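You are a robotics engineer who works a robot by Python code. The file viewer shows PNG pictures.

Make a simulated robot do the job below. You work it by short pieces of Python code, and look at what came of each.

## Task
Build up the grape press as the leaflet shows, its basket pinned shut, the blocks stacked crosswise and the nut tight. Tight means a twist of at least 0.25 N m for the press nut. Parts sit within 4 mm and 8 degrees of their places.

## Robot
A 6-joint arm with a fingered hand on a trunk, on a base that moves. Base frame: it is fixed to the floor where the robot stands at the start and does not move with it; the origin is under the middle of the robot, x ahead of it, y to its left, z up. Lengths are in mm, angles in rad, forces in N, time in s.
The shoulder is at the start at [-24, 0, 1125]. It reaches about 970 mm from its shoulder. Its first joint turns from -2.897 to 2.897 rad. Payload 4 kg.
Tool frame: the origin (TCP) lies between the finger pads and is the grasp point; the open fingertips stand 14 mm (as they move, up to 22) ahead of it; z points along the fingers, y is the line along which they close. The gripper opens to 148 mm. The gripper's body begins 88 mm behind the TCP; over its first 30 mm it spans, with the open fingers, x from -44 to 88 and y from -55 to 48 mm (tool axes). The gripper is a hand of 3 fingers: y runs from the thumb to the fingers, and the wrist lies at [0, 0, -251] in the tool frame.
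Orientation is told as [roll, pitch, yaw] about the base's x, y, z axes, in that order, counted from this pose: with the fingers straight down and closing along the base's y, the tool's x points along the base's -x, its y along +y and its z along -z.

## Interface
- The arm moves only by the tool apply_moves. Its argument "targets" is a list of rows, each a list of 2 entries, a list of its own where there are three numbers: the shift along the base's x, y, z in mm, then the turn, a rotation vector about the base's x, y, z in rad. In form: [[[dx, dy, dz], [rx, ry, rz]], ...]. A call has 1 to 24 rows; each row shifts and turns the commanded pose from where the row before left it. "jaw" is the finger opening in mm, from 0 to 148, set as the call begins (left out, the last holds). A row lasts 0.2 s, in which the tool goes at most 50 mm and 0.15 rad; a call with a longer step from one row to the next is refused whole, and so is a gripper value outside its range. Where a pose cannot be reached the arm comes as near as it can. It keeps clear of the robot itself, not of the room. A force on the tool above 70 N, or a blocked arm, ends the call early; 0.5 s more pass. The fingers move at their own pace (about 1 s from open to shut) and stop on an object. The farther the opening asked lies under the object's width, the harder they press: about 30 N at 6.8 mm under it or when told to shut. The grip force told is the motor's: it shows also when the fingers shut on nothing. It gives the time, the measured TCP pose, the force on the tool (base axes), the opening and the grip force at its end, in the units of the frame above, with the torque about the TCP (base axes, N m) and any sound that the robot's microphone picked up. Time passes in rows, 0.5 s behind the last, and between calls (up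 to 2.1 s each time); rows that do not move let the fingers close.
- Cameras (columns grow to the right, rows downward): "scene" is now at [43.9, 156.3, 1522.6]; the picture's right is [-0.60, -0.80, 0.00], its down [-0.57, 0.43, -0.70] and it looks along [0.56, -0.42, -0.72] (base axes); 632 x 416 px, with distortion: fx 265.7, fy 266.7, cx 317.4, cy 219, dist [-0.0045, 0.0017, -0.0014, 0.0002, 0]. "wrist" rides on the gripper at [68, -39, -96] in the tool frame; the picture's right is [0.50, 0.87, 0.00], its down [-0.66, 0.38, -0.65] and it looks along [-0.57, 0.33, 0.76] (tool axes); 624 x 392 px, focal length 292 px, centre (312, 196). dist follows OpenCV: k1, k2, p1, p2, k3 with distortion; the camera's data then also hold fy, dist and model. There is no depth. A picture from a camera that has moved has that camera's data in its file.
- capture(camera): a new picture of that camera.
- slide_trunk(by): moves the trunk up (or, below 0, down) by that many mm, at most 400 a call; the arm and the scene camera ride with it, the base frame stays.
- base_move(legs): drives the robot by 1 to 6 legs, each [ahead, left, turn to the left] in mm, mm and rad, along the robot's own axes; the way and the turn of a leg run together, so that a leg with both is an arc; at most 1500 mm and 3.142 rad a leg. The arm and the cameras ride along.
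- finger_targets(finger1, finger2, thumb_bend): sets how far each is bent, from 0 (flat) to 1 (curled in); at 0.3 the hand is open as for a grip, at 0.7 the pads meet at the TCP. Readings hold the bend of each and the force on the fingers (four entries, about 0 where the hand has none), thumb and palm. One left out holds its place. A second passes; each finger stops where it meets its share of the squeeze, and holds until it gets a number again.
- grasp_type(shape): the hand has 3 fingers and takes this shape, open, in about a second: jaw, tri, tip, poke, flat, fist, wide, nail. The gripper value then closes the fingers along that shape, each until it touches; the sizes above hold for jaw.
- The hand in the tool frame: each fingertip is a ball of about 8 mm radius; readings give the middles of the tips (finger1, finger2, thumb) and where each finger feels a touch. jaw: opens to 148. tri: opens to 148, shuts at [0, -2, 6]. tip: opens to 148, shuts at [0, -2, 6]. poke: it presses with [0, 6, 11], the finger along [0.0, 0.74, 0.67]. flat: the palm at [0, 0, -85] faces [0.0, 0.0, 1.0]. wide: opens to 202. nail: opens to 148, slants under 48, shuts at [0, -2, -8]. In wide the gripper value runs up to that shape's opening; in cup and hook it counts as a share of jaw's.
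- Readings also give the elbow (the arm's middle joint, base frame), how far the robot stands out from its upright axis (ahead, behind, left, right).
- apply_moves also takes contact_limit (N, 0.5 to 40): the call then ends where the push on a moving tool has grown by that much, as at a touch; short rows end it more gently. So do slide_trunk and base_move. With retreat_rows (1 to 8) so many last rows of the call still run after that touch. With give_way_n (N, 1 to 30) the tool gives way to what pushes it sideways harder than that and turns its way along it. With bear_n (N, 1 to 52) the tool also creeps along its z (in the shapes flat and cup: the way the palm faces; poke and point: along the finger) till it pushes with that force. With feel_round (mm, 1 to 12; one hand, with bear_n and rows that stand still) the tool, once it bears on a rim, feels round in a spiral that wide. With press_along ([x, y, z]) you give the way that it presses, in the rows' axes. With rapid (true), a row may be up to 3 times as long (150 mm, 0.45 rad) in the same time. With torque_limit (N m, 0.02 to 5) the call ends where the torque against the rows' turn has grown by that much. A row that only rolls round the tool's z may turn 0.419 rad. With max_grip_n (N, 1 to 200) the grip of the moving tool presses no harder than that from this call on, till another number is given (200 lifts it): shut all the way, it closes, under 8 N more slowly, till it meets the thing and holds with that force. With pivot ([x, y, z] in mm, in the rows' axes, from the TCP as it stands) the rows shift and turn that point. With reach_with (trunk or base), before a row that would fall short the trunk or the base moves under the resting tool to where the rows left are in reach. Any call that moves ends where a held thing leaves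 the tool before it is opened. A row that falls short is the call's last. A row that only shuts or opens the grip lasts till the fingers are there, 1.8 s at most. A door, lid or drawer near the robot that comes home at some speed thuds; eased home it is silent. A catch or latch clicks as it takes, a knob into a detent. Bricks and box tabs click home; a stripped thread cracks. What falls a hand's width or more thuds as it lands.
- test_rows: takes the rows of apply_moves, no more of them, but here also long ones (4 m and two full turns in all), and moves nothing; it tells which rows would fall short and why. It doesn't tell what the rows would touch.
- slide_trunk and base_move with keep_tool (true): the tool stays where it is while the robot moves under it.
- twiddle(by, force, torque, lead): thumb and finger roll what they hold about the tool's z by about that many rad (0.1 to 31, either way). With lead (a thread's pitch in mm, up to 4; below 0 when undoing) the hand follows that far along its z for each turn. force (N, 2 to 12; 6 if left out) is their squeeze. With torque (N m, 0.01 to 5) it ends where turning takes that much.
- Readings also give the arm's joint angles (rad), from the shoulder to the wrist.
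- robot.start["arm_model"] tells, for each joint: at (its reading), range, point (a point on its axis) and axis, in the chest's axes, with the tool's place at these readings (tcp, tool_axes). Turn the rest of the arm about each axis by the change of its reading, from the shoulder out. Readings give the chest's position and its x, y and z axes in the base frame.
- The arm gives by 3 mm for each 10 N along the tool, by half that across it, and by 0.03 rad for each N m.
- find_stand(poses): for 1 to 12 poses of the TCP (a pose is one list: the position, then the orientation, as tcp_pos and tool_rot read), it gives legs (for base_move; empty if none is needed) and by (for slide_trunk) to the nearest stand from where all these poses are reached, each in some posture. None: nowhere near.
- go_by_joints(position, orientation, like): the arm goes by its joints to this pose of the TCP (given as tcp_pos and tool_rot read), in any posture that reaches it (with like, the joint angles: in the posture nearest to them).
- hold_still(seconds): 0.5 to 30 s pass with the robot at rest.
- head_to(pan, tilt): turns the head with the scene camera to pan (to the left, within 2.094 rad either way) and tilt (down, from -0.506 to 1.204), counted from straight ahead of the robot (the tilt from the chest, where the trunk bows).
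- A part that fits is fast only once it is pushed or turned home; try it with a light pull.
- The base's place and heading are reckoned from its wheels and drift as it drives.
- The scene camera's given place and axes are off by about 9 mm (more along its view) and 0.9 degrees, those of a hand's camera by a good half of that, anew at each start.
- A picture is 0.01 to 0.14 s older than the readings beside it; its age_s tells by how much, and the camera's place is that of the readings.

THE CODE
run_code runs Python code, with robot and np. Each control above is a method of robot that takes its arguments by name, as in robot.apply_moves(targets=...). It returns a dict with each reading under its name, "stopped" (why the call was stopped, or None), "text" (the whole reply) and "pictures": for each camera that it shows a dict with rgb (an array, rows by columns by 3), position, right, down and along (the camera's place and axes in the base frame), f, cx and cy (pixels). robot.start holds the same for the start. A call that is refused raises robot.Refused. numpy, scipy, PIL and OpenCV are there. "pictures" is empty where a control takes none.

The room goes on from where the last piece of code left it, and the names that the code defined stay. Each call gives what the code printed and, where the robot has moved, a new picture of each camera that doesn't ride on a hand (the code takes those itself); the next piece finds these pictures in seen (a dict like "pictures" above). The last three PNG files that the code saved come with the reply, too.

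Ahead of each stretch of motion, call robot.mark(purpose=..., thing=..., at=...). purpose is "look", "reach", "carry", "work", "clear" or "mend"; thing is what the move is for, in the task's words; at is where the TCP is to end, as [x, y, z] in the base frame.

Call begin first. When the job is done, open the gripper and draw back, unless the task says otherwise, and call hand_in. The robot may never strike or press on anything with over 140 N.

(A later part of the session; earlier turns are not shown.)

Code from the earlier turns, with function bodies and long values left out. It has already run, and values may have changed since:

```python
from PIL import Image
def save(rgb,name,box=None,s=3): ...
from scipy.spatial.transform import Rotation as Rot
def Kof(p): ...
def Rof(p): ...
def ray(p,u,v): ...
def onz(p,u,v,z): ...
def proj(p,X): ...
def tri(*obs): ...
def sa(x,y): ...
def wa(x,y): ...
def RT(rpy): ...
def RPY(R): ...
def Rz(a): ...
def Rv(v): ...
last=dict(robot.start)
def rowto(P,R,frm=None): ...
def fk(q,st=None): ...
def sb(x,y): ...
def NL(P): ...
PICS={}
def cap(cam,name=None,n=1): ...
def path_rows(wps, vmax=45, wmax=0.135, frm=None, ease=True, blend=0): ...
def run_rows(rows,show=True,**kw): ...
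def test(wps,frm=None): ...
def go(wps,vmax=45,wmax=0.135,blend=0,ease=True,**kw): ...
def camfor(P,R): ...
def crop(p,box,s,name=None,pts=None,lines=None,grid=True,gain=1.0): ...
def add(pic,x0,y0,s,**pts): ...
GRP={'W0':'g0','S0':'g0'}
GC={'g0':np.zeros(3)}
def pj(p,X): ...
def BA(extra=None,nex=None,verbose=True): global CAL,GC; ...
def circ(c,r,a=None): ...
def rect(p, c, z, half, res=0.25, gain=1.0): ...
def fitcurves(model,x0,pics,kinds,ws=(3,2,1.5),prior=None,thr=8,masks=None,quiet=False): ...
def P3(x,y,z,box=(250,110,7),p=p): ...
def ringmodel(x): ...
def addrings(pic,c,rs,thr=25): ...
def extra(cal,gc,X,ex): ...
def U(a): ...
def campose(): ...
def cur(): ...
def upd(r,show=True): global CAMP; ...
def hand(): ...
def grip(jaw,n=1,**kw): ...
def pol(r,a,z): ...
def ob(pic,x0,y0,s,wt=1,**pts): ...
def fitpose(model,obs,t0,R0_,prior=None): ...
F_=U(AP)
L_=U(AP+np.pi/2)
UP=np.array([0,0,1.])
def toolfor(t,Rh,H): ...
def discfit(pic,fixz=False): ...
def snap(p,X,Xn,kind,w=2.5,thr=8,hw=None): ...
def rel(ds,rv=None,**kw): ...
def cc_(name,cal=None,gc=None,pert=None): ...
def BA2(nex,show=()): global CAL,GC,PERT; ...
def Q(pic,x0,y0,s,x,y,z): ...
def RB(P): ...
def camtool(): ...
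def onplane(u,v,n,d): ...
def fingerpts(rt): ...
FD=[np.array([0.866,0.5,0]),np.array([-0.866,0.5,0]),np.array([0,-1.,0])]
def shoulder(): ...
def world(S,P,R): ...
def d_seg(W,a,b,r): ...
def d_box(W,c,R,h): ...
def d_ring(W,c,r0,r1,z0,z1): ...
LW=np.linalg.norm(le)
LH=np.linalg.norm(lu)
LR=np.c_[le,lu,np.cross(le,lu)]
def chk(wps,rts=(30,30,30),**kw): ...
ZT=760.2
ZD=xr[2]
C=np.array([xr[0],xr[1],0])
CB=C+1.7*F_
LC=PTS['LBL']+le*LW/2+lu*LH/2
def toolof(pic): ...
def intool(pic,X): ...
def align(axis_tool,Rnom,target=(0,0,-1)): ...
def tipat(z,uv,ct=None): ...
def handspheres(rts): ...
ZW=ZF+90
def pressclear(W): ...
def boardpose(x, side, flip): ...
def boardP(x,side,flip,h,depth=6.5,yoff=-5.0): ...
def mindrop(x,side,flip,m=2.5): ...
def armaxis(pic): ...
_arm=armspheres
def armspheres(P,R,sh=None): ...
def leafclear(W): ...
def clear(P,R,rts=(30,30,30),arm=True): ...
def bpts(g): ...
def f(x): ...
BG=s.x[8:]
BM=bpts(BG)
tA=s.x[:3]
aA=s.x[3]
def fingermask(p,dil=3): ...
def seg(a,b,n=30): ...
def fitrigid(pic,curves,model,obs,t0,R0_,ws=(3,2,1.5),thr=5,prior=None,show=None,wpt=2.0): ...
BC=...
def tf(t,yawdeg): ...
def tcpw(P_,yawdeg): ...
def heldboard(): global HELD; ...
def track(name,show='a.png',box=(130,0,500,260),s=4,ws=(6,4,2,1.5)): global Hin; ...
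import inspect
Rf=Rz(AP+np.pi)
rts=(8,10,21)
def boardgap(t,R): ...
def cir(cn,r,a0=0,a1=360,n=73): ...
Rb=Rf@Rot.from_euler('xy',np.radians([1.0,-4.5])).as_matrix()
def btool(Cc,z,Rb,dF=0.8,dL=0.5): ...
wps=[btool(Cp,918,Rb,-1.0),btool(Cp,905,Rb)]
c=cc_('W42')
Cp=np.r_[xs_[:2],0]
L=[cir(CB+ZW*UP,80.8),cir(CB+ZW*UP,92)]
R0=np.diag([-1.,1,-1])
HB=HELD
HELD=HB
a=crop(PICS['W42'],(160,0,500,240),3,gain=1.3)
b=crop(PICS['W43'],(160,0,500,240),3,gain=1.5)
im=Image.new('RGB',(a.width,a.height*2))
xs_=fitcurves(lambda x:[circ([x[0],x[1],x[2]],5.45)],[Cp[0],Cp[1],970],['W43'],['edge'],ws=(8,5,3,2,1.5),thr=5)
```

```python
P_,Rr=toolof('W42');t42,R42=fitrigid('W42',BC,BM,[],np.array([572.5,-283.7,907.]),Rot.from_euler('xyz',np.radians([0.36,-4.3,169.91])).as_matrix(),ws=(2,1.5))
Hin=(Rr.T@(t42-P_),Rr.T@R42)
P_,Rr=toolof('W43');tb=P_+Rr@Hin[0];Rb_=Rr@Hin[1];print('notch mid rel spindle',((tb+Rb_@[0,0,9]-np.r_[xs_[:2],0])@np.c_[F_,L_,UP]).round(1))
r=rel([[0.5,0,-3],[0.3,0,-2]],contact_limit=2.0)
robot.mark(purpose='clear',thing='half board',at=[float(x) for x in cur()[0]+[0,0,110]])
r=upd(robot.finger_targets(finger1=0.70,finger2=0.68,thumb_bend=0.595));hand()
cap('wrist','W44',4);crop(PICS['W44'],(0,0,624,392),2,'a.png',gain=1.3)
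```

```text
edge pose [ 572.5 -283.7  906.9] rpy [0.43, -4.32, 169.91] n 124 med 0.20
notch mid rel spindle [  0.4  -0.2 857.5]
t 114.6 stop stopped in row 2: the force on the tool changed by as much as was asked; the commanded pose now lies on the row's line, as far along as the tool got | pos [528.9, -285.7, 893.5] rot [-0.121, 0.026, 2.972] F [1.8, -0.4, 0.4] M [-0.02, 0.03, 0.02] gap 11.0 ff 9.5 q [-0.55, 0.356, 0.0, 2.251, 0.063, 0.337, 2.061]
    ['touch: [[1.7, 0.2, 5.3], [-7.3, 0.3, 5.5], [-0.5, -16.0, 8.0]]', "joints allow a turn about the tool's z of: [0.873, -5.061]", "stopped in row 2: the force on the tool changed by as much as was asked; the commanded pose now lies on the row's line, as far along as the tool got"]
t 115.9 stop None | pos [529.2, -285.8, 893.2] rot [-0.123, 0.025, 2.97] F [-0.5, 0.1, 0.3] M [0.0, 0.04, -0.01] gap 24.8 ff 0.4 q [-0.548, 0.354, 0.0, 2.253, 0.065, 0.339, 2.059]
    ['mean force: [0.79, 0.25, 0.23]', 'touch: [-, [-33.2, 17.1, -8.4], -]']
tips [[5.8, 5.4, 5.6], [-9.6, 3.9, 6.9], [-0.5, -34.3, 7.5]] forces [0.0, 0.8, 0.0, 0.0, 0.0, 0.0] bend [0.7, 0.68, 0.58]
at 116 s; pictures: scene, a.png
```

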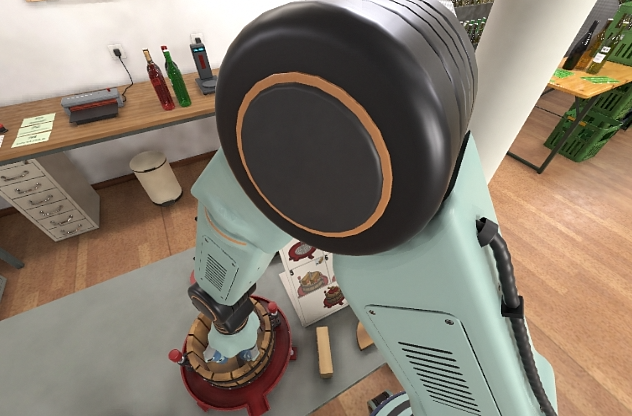

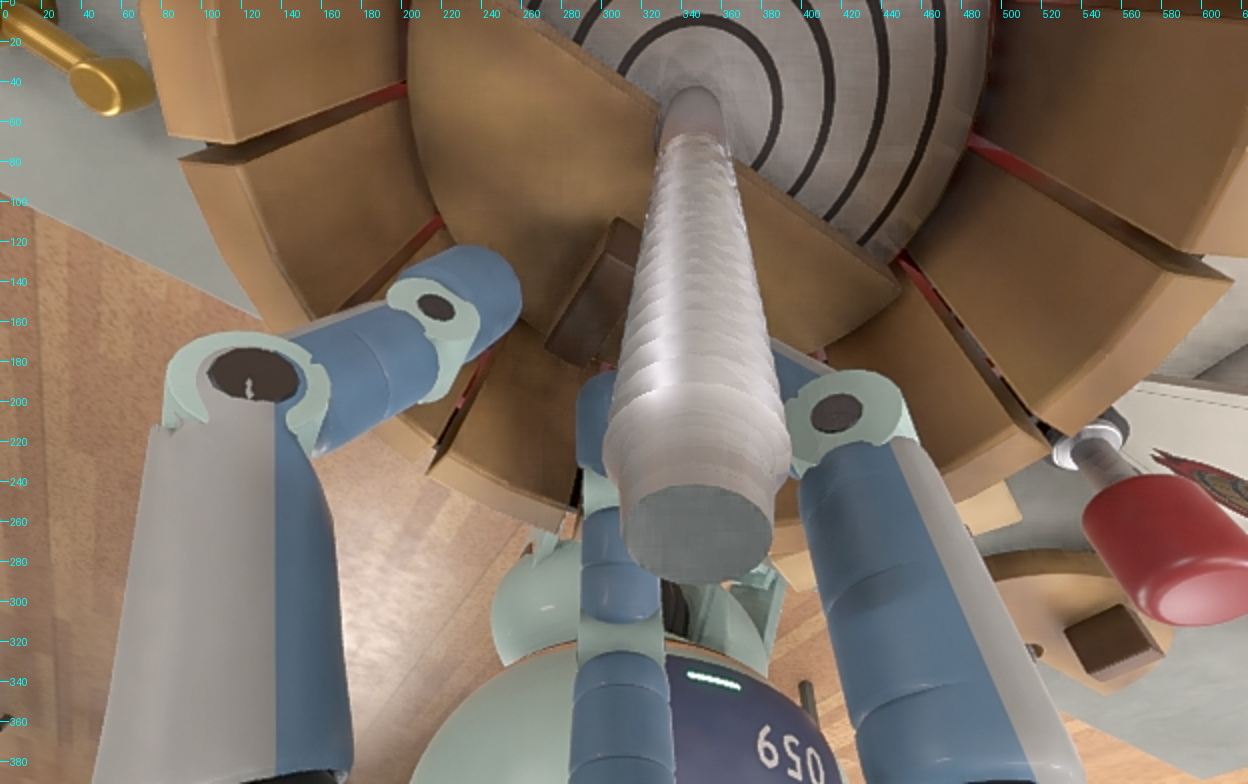

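```python
x=discfit('W44')
xs_=fitcurves(lambda x:[circ([x[0],x[1],x[2]],5.45)],[573.3,-284.3,970],['W44'],['edge'],ws=(8,5,3,2,1.5),thr=5)
Cp=np.r_[x[:2],0]
def spmask(pic,Cc):
    pass
tB,RB_=fitrigid('W44',BC,BM,[],Cp+ZD*UP,Rf,ws=(6,4,2,1.5),prior=lambda x:np.r_[(x[2]-ZD)*3,x[3:5]*2],show=('a.png',(180,0,480,200),4))
print(((tB-Cp)@np.c_[F_,L_,UP]).round(1))
print(BG)
```

```text
fit [571.3, -284.69, 816.27] n 138 med 0.10
fit [571.46, -284.52, 970.2] n 104 med 0.11
edge pose [ 569.3 -285.7  816. ] rpy [-0.0, 0.0, 168.73] n 117 med 0.19
[ -1.8  -1.3 816. ]
[76.2 18.   0.5 10.6 28.2 62.8  6.  44.8]
at 116 s; pictures: a.png
```

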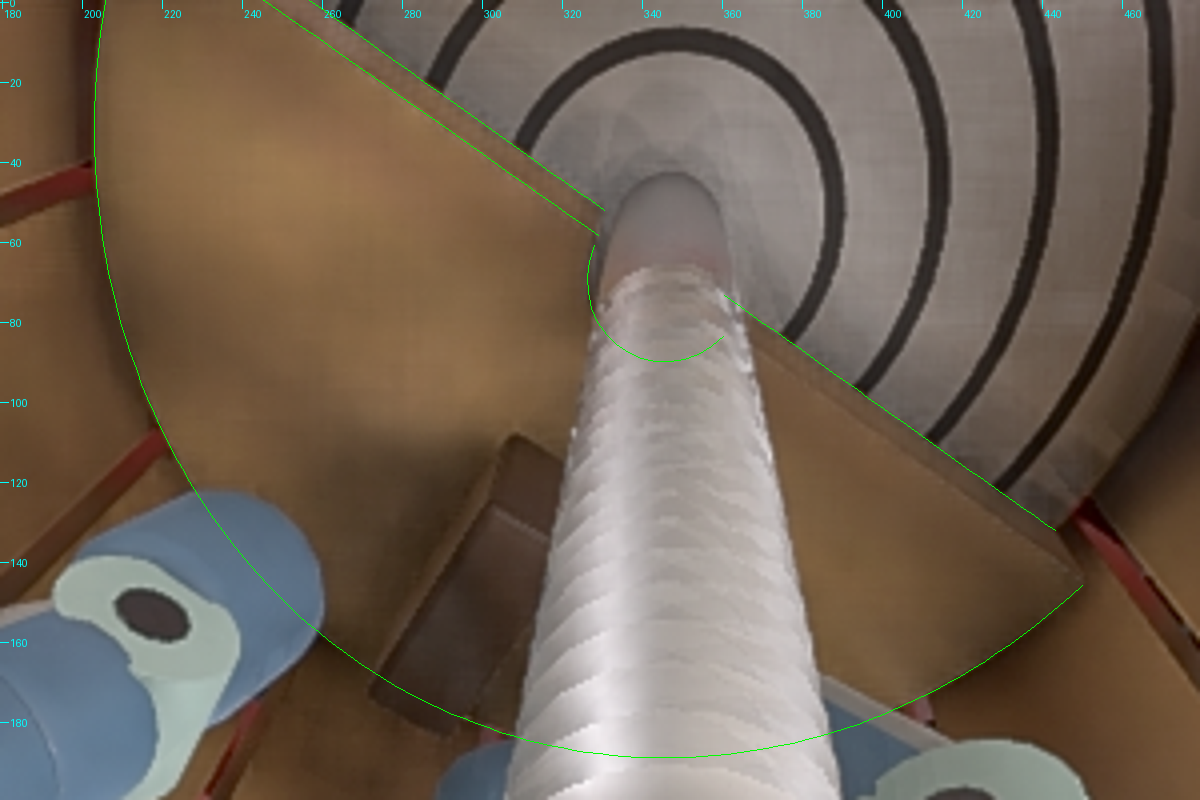

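```python
print(FD)
def tray(pic,u,v):
    c=cc_(pic);P,R=toolof(pic);d=np.array(c['along'])+np.array(c['right'])*(u-c['cx'])/c['f']+np.array(c['down'])*(v-c['cy'])/c['f']
    return R.T@(np.array(c['position'])-P),R.T@d
def onx(pic,u,v,x):
    o,d=tray(pic,u,v);return o+d*(x-o[0])/d[0]
for nm,(u,v) in dict(dj=(217.5,153.5),kn=(127,187)).items():
    print(nm,[onx('W44',u,v,x).round(1) for x in (8,10,12)])
c=cc_('W44');P_,Rr=toolof('W44')
S=handspheres((8,10,34.3))
def sph(pic,S):
    c=cc_(pic);P,R=toolof(pic);out=[]
    for s in S:
        X=P+R@s[:3];d=X-c['position'];dist=np.linalg.norm(d);d/=dist
        if d@c['along']<0.2: continue
        a=np.cross(d,[0.3,0.2,1]);a/=np.linalg.norm(a);b=np.cross(d,a);t=np.linspace(0,2*np.pi,25)
        out.append(pj(c,X+s[3]*(np.outer(np.cos(t),a)+np.outer(np.sin(t),b))))
    return out
crop(PICS['W44'],(20,80,340,330),4,'a.png',gain=1.3,lines=sph('W44',S[[50+i for i in (6,9,11,14,17,19,22,24)]+[25+i for i in (11,15,19,24)]]))
```

```text
[array([0.9, 0.5, 0. ]), array([-0.9,  0.5,  0. ]), array([ 0., -1.,  0.])]
dj [array([  8. , -42.5, -12.6]), array([ 10. , -42.4, -15.3]), array([ 12. , -42.4, -18. ])]
kn [array([  8. , -58.8, -41.3]), array([ 10. , -58.2, -43.1]), array([ 12. , -57.7, -45. ])]
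at 116 s; pictures: a.png
```

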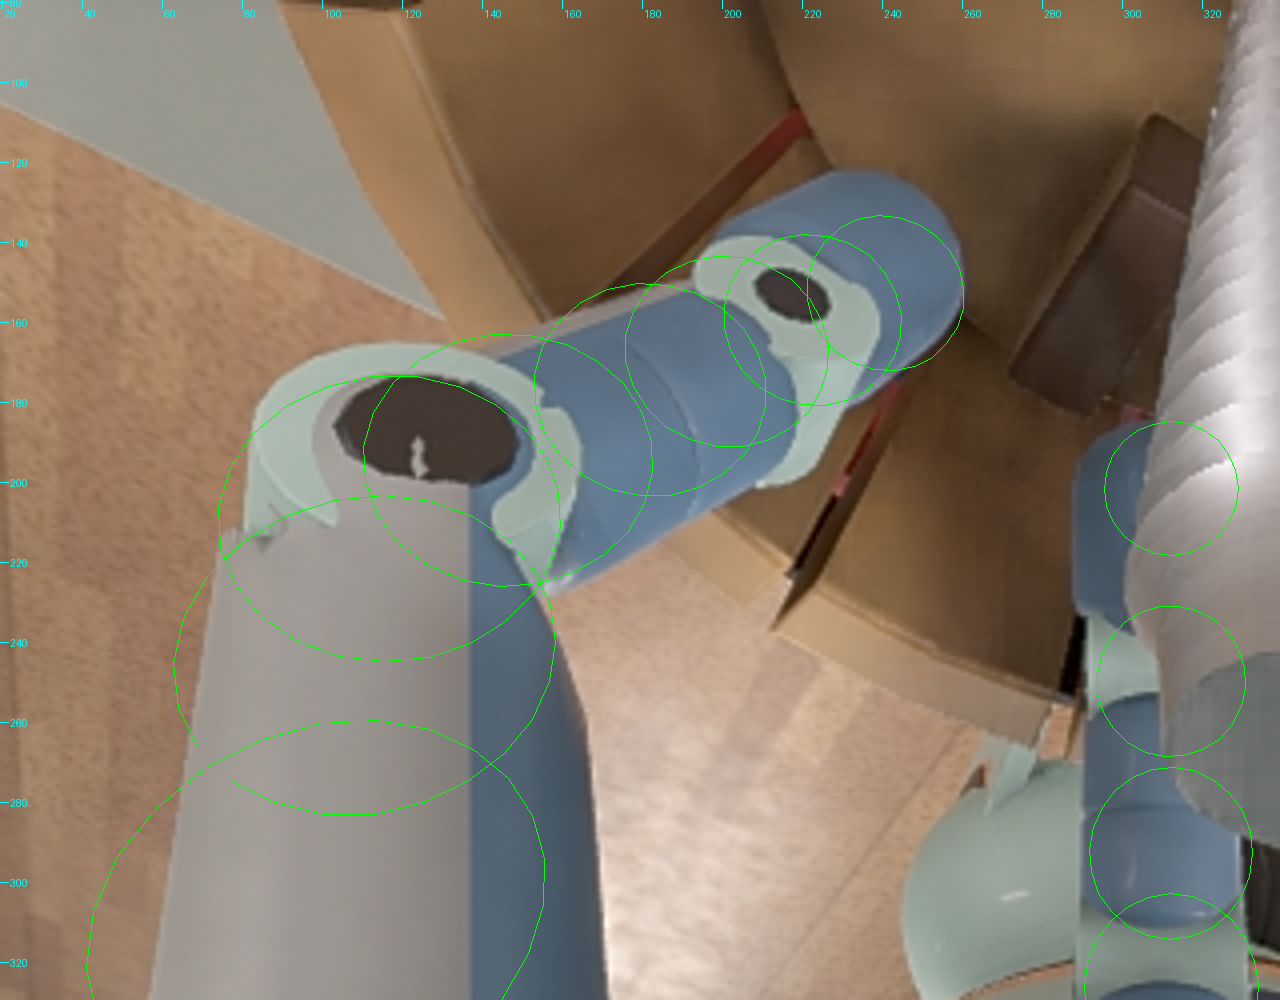

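```python
def fingerpts(rt):
    xs=[8,15.4,36,82];rk=np.interp(rt,xs,[40.7,49.5,60,66.5]);zk=np.interp(rt,xs,[-39,-39.5,-42.5,-46.5]);rd=np.interp(rt,xs,[21,28,46,78.5])
    return [(40,-98,10.5),(rk,zk,12.5),(rd,-13.3,11.5),(rt,6,9)]
HELD=None
print(clear(*cur(),(8,10.4,34.3),arm=False))
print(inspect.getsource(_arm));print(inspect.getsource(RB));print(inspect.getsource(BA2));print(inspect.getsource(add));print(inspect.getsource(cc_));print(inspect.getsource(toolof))
hA=np.r_[tA[:2],0]+45*np.array([np.cos(aA),np.sin(aA),0]) if abs(aA)<1 else None
print(tA,aA,hA)
hd=last['robot x, y, heading'][2];fw=np.array([np.cos(hd),np.sin(hd),0]);lf=np.array([-np.sin(hd),np.cos(hd),0])
sh0=np.array([167,-456,1125.])
T=dict(A=hA+797*UP,Ahi=hA+900*UP,Ap=C+43*F_+888*UP,b2=np.array([434,-447,800.]),b2hi=np.array([434,-447,900.]),b2p=C-34*L_+895*UP,b1=np.array([608,38,800.]),b1p=C+34*L_+895*UP,nut=np.array([509,-37,790.]),plate=np.array([847,-310,780.]),b3=np.array([857,-581,800.]))
for a,l in ((0,0),(-40,60),(-60,100),(-70,60),(-80,30),(-90,0),(-100,40)):
    sh=sh0+a*fw+l*lf;o={}
    for k,P in T.items():
        A,D=_arm(P,RT([0,0,0]),sh);v=A[11,:3]-A[0,:3];d=(P-sh)[:2];d/=np.linalg.norm(d)
        o[k]=(round(D),round(np.degrees(np.arctan2(-v[:2]@d,v[2]))))
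    print(a,l,o)
```

```text
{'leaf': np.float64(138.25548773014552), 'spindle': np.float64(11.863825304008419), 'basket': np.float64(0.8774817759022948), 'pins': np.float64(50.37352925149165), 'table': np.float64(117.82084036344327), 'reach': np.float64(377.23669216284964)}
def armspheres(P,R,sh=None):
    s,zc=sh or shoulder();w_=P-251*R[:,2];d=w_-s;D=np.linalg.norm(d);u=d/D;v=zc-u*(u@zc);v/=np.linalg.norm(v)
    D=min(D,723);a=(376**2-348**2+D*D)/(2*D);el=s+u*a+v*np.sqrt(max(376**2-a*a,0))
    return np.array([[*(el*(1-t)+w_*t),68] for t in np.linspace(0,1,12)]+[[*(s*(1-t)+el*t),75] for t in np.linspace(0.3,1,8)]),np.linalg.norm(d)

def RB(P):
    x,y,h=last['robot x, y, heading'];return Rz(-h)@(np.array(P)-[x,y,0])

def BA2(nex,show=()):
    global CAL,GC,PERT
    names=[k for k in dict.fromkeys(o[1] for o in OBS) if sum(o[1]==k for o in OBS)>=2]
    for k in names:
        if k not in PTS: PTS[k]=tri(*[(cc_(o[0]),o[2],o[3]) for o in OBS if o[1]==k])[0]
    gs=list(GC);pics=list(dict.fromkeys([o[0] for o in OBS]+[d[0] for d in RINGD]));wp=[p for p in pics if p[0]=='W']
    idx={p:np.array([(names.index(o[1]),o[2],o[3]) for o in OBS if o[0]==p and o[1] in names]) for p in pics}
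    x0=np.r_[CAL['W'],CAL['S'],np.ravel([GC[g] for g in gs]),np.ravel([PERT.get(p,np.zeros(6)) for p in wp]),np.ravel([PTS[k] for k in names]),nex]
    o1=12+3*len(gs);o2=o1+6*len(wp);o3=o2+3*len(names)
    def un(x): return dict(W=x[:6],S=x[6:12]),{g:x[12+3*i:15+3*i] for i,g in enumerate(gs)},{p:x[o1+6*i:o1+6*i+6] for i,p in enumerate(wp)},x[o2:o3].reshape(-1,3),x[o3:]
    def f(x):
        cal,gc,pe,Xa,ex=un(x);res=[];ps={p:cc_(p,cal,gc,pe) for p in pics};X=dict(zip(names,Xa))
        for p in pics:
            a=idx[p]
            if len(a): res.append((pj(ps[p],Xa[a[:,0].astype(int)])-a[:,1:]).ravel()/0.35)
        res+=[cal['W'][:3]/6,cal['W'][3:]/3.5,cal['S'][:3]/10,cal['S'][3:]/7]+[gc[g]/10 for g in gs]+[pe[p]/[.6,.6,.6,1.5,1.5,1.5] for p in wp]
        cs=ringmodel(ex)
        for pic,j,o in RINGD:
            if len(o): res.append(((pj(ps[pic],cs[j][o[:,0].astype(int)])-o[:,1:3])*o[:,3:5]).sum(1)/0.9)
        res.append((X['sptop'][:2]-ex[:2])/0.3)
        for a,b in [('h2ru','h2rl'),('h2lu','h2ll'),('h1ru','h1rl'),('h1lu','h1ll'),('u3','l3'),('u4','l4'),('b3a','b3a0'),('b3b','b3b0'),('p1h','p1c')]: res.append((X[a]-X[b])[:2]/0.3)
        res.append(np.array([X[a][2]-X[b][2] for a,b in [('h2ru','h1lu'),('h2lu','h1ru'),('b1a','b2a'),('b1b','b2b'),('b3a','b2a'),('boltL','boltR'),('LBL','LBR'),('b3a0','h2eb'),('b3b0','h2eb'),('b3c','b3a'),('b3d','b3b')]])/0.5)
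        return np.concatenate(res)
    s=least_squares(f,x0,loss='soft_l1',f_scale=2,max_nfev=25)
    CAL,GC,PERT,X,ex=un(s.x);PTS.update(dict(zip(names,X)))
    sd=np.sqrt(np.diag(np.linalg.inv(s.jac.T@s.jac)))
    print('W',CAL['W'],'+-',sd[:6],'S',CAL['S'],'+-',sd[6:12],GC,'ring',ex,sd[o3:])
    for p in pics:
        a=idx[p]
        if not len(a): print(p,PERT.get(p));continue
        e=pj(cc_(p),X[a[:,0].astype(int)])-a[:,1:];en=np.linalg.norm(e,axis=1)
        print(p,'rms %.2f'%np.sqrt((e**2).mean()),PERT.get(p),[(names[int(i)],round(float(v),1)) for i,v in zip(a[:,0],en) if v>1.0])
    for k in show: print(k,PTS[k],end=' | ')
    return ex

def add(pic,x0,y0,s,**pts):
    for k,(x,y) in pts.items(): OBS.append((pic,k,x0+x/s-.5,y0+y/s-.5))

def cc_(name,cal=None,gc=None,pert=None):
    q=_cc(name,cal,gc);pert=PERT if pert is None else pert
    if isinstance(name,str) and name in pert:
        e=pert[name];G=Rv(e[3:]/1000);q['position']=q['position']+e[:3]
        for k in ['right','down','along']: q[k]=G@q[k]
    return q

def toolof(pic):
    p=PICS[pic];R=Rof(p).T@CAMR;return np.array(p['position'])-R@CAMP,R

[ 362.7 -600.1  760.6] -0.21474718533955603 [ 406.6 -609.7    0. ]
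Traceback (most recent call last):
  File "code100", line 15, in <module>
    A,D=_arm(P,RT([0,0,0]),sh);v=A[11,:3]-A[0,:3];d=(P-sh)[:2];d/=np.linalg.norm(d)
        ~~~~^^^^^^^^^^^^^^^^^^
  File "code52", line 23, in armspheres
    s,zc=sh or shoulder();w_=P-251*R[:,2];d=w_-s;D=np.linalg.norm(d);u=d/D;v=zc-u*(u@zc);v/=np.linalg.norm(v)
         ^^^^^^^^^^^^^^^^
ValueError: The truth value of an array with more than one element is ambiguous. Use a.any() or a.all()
at 116 s; pictures: none, as the robot has not moved
```

```python
sh0,zc=shoulder(); print(sh0,zc); print(GRP if len(str(GRP))<1500 else type(GRP),GC)
for a,l in ((0,0),(-40,60),(-60,100),(-70,60),(-80,30),(-90,0),(-100,40)):
    sh=sh0+a*fw+l*lf;o={}
    for k,P in T.items():
        A,D=_arm(P,RT([0,0,0]),(sh,zc));v=A[0,:3]-A[11,:3];d=(P-sh)[:2];d/=np.linalg.norm(d)
        o[k]=(round(D),round(np.degrees(np.arctan2(-v[:2]@d,v[2]))))
    print(a,l,o)
```

```text
[ 167.5 -454.8 1125.7] [ 0.1 -0.   1. ]
{'W0': 'g0', 'S0': 'g0', 'S1': 'g1', 'W1': 'g1', 'W2': 'g1', 'S2': 'g1', 'W3': 'g1', 'S3': 'g1', 'W4': 'g1', 'S4': 'g1', 'W5': 'g1', 'W6': 'g1', 'W7': 'g1', 'S7': 'g1', 'W8': 'g1', 'S8': 'g1', 'W9': 'g1', 'S9': 'g1', 'W10': 'g1', 'S10': 'g1', 'W11': 'g1', 'W12': 'g1', 'S12': 'g1'} {'g0': array([ 0.3, -1.2, 13. ]), 'g1': array([-2.3, -0.3,  6.3])}
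0 0 {'A': (295, 4), 'Ahi': (286, 23), 'Ap': (475, 40), 'b2': (277, 1), 'b2hi': (268, 21), 'b2p': (421, 35), 'b1': (665, 59), 'b1p': (458, 39), 'nut': (546, 38), 'plate': (701, 67), 'b3': (705, 70)}
-40 60 {'A': (356, 13), 'Ahi': (349, 29), 'Ap': (486, 41), 'b2': (311, 7), 'b2hi': (303, 25), 'b2p': (434, 37), 'b1': (640, 54), 'b1p': (462, 39), 'nut': (519, 34), 'plate': (720, 76), 'b3': (748, 81)}
-60 100 {'A': (394, 18), 'Ahi': (387, 33), 'Ap': (493, 42), 'b2': (334, 10), 'b2hi': (327, 27), 'b2p': (443, 37), 'b1': (623, 51), 'b1p': (464, 40), 'nut': (501, 32), 'plate': (730, 79), 'b3': (773, 82)}
-70 60 {'A': (382, 17), 'Ahi': (375, 31), 'Ap': (514, 45), 'b2': (340, 11), 'b2hi': (333, 27), 'b2p': (463, 40), 'b1': (659, 58), 'b1p': (489, 42), 'nut': (537, 37), 'plate': (749, 80), 'b3': (778, 82)}
-80 30 {'A': (378, 16), 'Ahi': (371, 31), 'Ap': (534, 47), 'b2': (351, 13), 'b2hi': (343, 28), 'b2p': (482, 42), 'b1': (688, 65), 'b1p': (511, 45), 'nut': (567, 41), 'plate': (767, 80), 'b3': (786, 82)}
-90 0 {'A': (377, 16), 'Ahi': (370, 31), 'Ap': (556, 50), 'b2': (363, 14), 'b2hi': (356, 30), 'b2p': (502, 44), 'b1': (717, 76), 'b1p': (534, 48), 'nut': (596, 46), 'plate': (785, 80), 'b3': (795, 82)}
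-100 40 {'A': (400, 19), 'Ahi': (393, 33), 'Ap': (549, 49), 'b2': (370, 15), 'b2hi': (363, 30), 'b2p': (498, 43), 'b1': (693, 67), 'b1p': (524, 46), 'nut': (572, 42), 'plate': (783, 80), 'b3': (806, 82)}
at 116 s; pictures: none, as the robot has not moved
```

```python
P,R=cur();rts=(8,10.4,34.3)
RA=RT([0,0,aA]);
def gA(t,a,z,yc=-11.0,xg=45.0):
    R=RT([0,0,a]);h=np.r_[t[:2],0]+xg*np.array([np.cos(a),np.sin(a),0]);return (h-yc*R[:,1]+z*UP,R)
hov=gA(tA,aA,905);hov=(hov[0]+[12,0,0],hov[1])
wps=[(P+[1.5,0,40],R),(P+[0,0,105],RT([-0.05,0,np.radians(-186)])),(np.array([480,-430,1005.]),RT([0,0,np.radians(-115)])),(np.array([435,-570,965.]),RT([0,0,np.radians(-45)])),hov]
chk(wps,rts,blend=12);print(test(wps))
robot.mark(purpose='reach',thing='second half board',at=[float(x) for x in gA(tA,aA,797)[0]])
r=go(wps,vmax=40,wmax=0.14,blend=12)
cap('wrist','W45',4);cap('scene','S29',3);crop(PICS['W45'],(0,0,624,392),2,'a.png')
```

```text
{'leaf': 95, 'spindle': 11, 'basket': 11, 'pins': 55, 'table': 130, 'reach': 293} max reach 410
every row is in reach
t 122.2 stop None | pos [421.9, -596.6, 904.9] rot [0.003, 0.003, -0.218] F [0.3, 0.3, 0.7] M [-0.01, -0.02, 0.01] gap 18.1 ff 0.1 q [0.356, 0.178, 0.0, 2.522, 0.148, 0.325, -2.007]
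    ["joints allow a turn about the tool's z of: [5.061, -1.047]"]
at 122 s; pictures: scene, a.png
```

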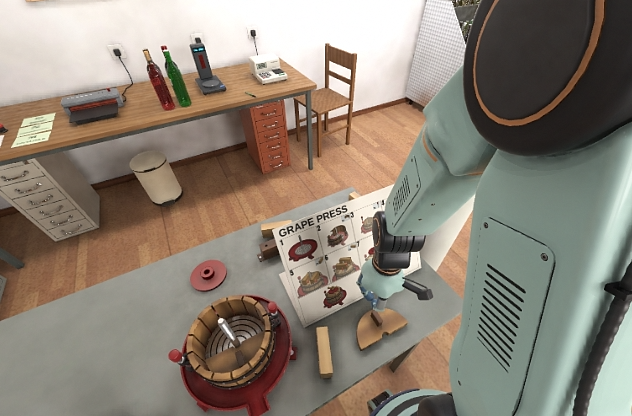

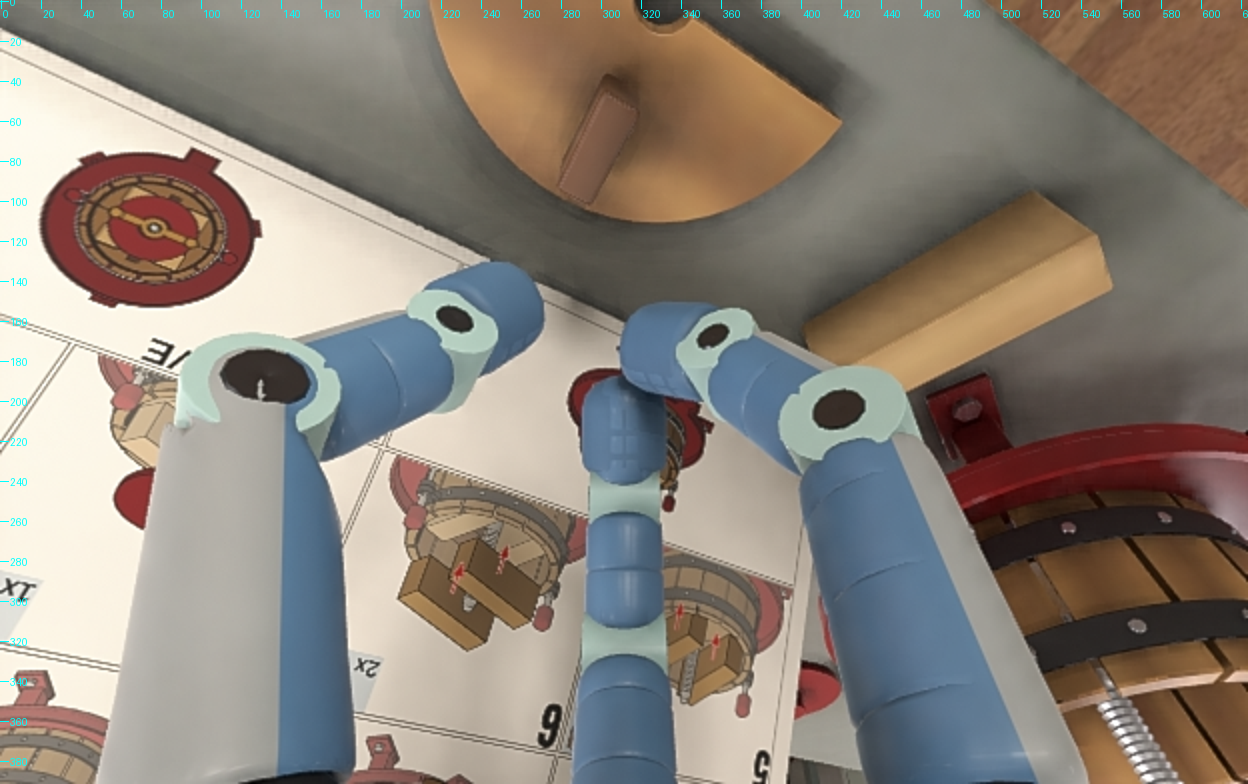

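```python
cap('wrist','W45',10)
tA2,RA2=fitrigid('W45',BC,BM,[],np.r_[tA[:2],ZT],Rz(aA),ws=(6,4,2,1.5),prior=lambda x:np.r_[(x[2]-ZT)*1,x[3:5]*2],show=('b.png',(200,0,440,130),5))
print(LC,LR,LW,LH)
import cv2
def rectleaf(pic,u0,v0,half,ppm,off=0):
    c=cc_(pic);n=LR[:,2];o=np.array(c['position']);d=np.array(c['along'])+np.array(c['right'])*(u0-c['cx'])/c['f']+np.array(c['down'])*(v0-c['cy'])/c['f']
    X0=o+d*((LC-o)@n)/(d@n);g=(np.arange(int(2*half*ppm))-half*ppm+0.5)/ppm
    ex=LR[:,0]*np.sign(LR[:,0]@-L_);ey=LR[:,1]*-np.sign(LR[2,1])
    X=X0+g[None,:,None]*ex+g[:,None,None]*ey;uv=pj(c,X.reshape(-1,3)).reshape(len(g),len(g),2).astype(np.float32)
    return cv2.remap(PICS[pic]['rgb'],uv[...,0],uv[...,1],cv2.INTER_LANCZOS4)
Image.fromarray(rectleaf('W45',77,114,40,14)).save('a.png')
Image.fromarray(rectleaf('W45',240,270,45,11)).save('c.png')
```

```text
edge pose [ 360.9 -600.8  760.9] rpy [0.0, -0.0, -13.21] n 132 med 0.12
[ 549.  -668.   896.8] [[-0.2  0.5 -0.9]
 [-1.  -0.1  0.2]
 [ 0.   0.9  0.5]] 419.96323897145277 300.7809531906506
at 122 s; pictures: b.png, a.png, c.png
```

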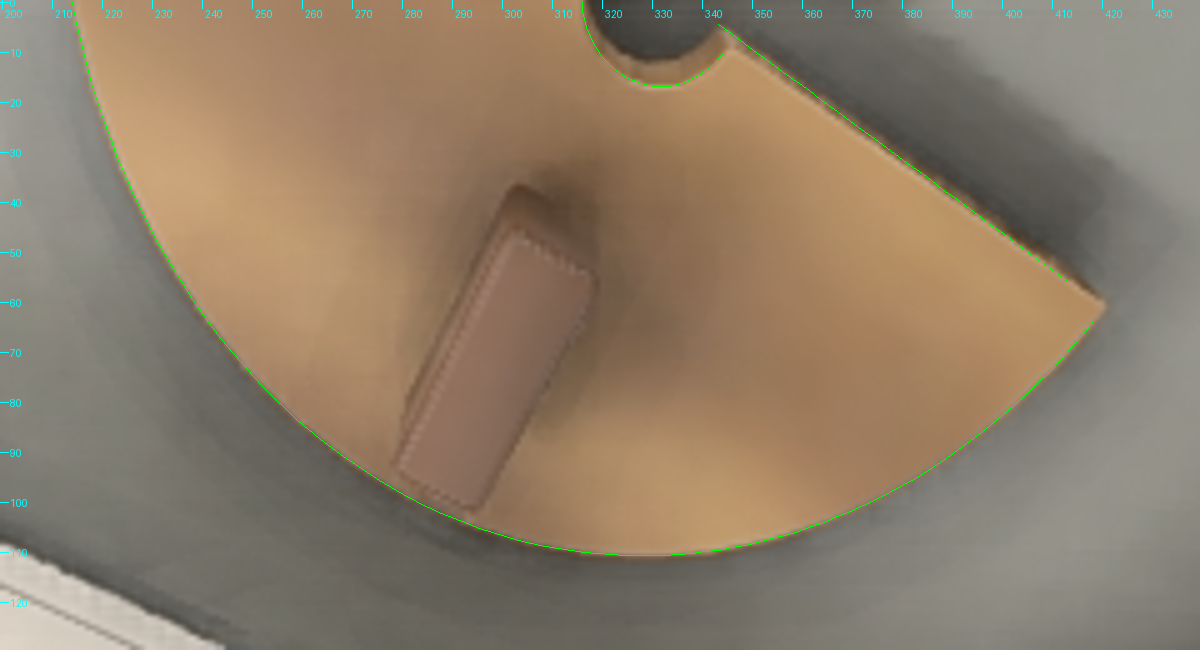

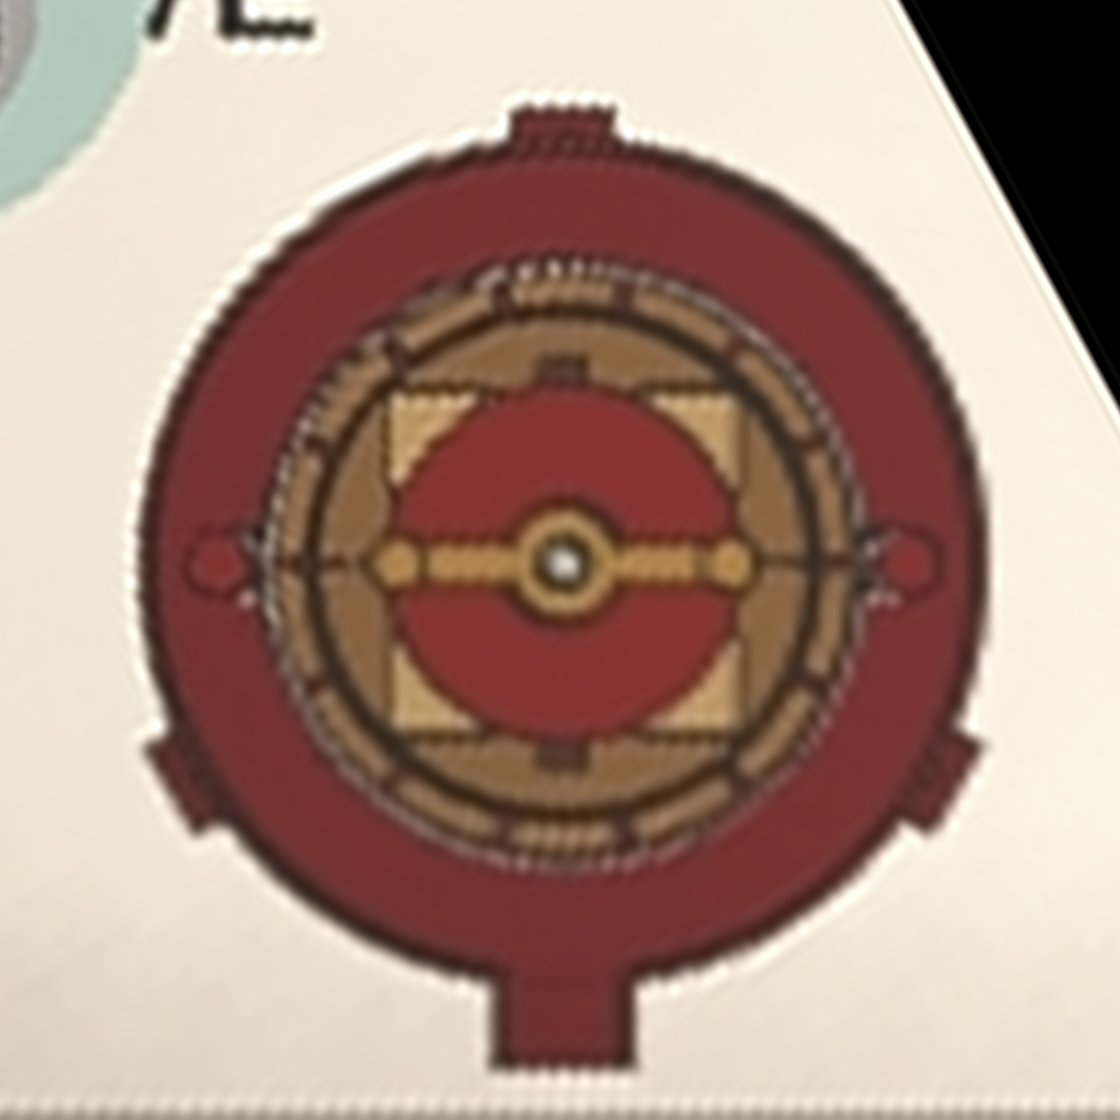

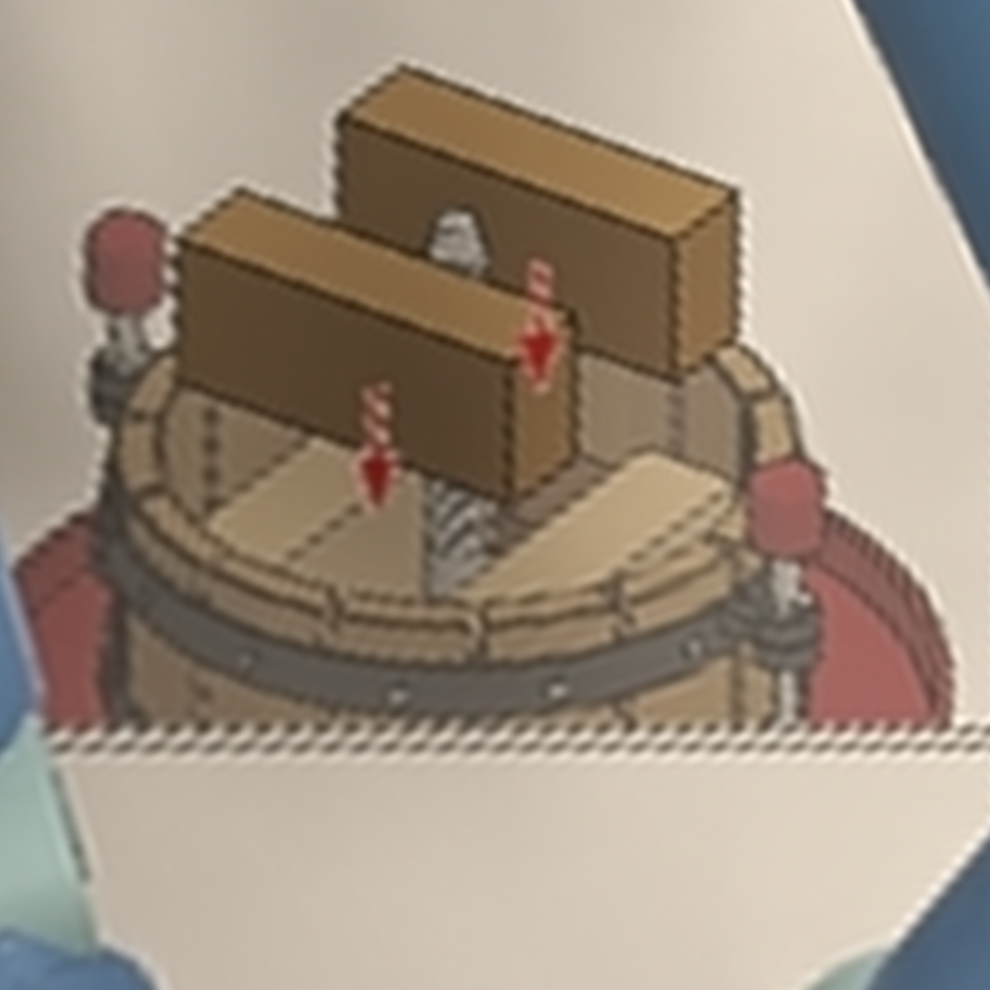

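```python
r=upd(robot.base_move(legs=[[-60,100,0]],keep_tool=True));print(last['robot x, y, heading'],last['chest position'])
cap('wrist','W46',6);cap('scene','S30',3)
tA3,RA3=fitrigid('W46',BC,BM,[],tA2,RA2,ws=(8,6,4,2,1.5),prior=lambda x:np.r_[(x[2]-ZT)*1,x[3:5]*2],show=('b.png',(0,0,624,392),2))
print(tA3-tA2,np.degrees(Rot.from_matrix(RA3@RA2.T).as_rotvec()))
```

```text
t 125.2 stop None | pos [419.9, -596.2, 904.9] rot [0.003, 0.003, -0.218] F [-1.3, 1.0, 0.4] M [0.02, 0.03, 0.0] gap 18.1 ff 0.1 q [0.548, 0.34, 0.0, 2.215, 0.15, 0.482, -2.19]
[146.7, -349.3, -0.156] [92.8, -341.2, 1128.9]
edge pose [ 362.6 -601.7  761.2] rpy [0.0, -0.0, -13.23] n 131 med 0.12
[ 1.7 -0.9  0.3] [-0. -0. -0.]
at 125 s; pictures: scene, b.png
```

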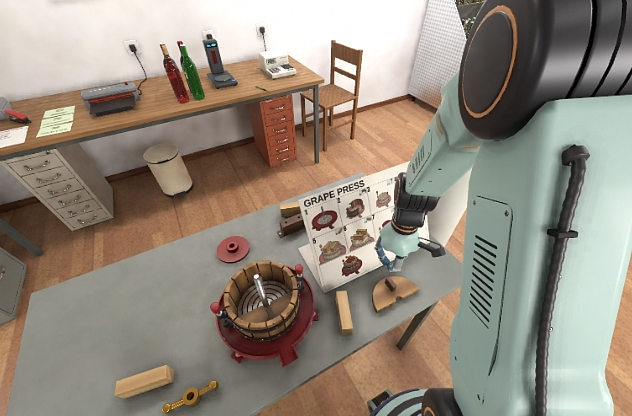

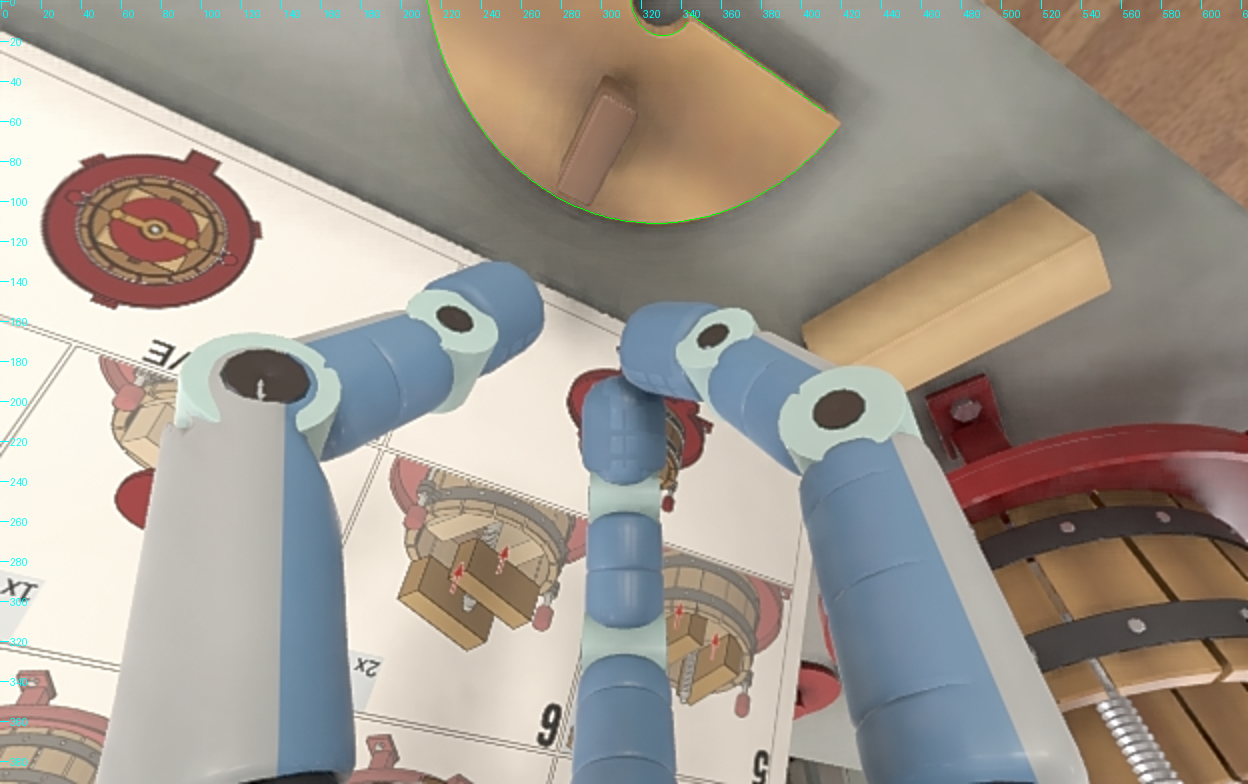

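```python
hand();tips=np.array(last['fingertips']);yc=(tips[2,1]+(tips[0,1]+tips[1,1])/2)/2;print(yc)
aA3=np.arctan2(RA3[1,0],RA3[0,0])
w=gA(tA3,aA3,826,yc=yc+0.5,xg=43.5)
r=go([w],vmax=30);hand()
cap('wrist','W47',5)
tA4,RA4=fitrigid('W47',BC,BM,[],tA3,RA3,ws=(6,4,2,1.5),prior=lambda x:np.r_[(x[2]-ZT)*1,x[3:5]*2],show=('b.png',(130,0,500,260),3))
P,R=toolof('W47');print('handle top centre in tool',intool('W47',tA4+RA4@[45.5,0,44.8]),'yaw diff',np.degrees(np.arctan2(RA4[1,0],RA4[0,0])-RPY(R)[2]))
```

```text
tips [[7.1, 4.1, 5.8], [-9.8, 6.1, 5.9], [0.1, -29.7, 6.4]] forces [0.0, 0.0, 0.0, 0.0, 0.1, 0.0] bend [0.7, 0.68, 0.59]
-12.3
t 126.6 stop None | pos [405.7, -600.1, 825.2] rot [0.005, 0.004, -0.226] F [-0.4, -0.1, 0.6] M [0.0, 0.0, -0.01] gap 18.1 ff 0.1 q [0.565, 0.539, 0.0, 2.234, 0.271, 0.271, -2.328]
    ["joints allow a turn about the tool's z of: [5.236, -0.698]"]
tips [[7.1, 4.1, 5.8], [-9.8, 6.1, 5.9], [0.1, -29.7, 6.4]] forces [0.0, 0.0, 0.0, 0.0, 0.0, 0.0] bend [0.7, 0.68, 0.59]
edge pose [ 361.3 -601.2  759.1] rpy [0.0, -0.0, -12.06] n 128 med 0.14
handle top centre in tool [ -2.6 -10.1  20.4] yaw diff 0.9010137956574021
at 127 s; pictures: scene, b.png
```

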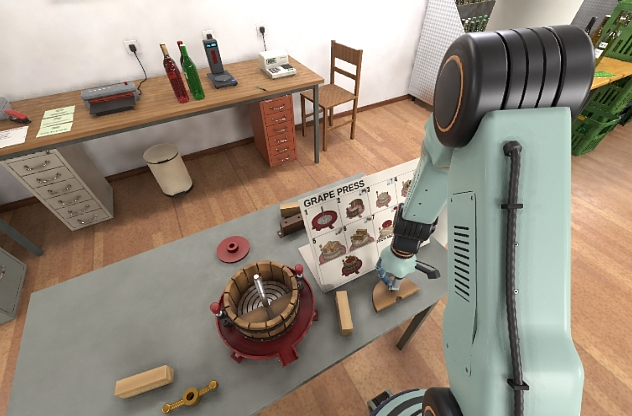

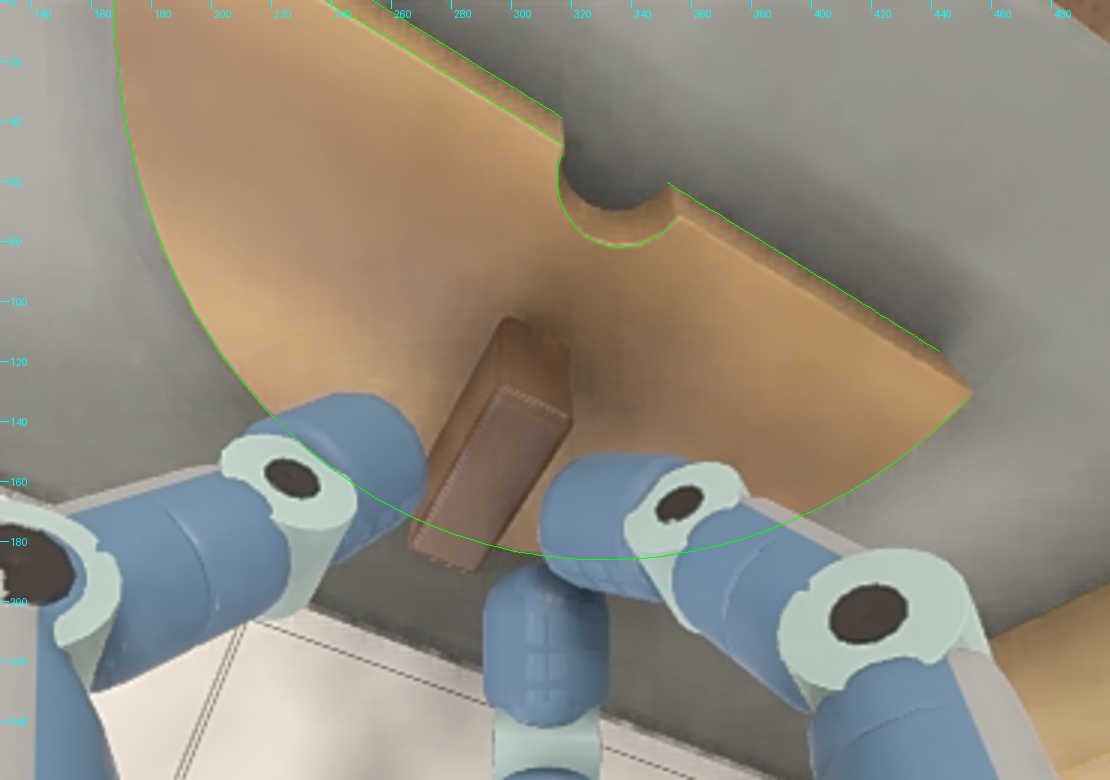

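```python
P,R=cur();d=R@np.array([1.8,2.2,0]);dz=R@np.array([0,0,23.4])
r=rel([d+dz*0.2,dz*0.3,dz*0.3,dz*0.2],rv=[[0,0,0.012],[0,0,0],[0,0,0],[0,0,0]],contact_limit=3);hand()
if not r['stopped']:
    r=upd(robot.finger_targets(finger1=0.70,finger2=0.70,thumb_bend=0.76));hand()
cap('wrist','W48',5)
tA5,RA5=fitrigid('W48',BC,BM,[],tA4,RA4,ws=(8,6,4,2,1.5),show=('b.png',(130,0,500,260),3))
P,R=toolof('W48');Hin=(R.T@(tA5-P),R.T@RA5);print(Hin[0],np.degrees(Rot.from_matrix(Hin[1]@R0).as_rotvec()),[(Hin[1].T@(np.array(p)-Hin[0])).round(1) for p in last['fingertips']])
```

```text
t 128.0 stop None | pos [404.7, -597.4, 803.0] rot [0.002, 0.004, -0.217] F [-0.2, -0.3, 0.1] M [-0.02, 0.02, 0.01] gap 18.1 ff 0.0 q [0.559, 0.599, 0.0, 2.231, 0.335, 0.215, -2.396]
    ["joints allow a turn about the tool's z of: [5.411, -0.524]"]
tips [[7.1, 4.1, 5.8], [-9.8, 6.1, 5.9], [0.1, -29.7, 6.4]] forces [0.0, 0.1, 0.0, 0.0, 0.1, 0.0] bend [0.7, 0.68, 0.59]
t 129.1 stop None | pos [405.7, -598.1, 803.1] rot [0.0, 0.002, -0.219] F [0.5, -0.1, 1.4] M [-0.12, 0.0, -0.05] gap 11.1 ff 11.9 q [0.557, 0.597, 0.0, 2.232, 0.33, 0.215, -2.391]
    ['mean force: [0.16, -0.59, 0.77]', 'touch: [[7.2, 1.2, 5.8], [-7.7, 0.7, 7.3], [-0.2, -12.7, 9.0]]']
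tips [[8.7, 7.2, 6.1], [-7.3, 6.4, 6.6], [-0.5, -17.2, 8.4]] forces [5.9, 6.9, 0.0, 0.0, 12.0, 0.0] bend [0.69, 0.69, 0.67]
edge pose [ 362.1 -596.6  760.1] rpy [0.1, -0.33, -10.68] n 132 med 0.20
[41.9 -7.9 43.7] [-0.1 -0.5 -1.8] [array([34. , 14.1, 37.3]), array([49.9, 12.9, 36.7]), array([ 42.4, -10.5,  35. ])]
at 129 s; pictures: scene, b.png
```

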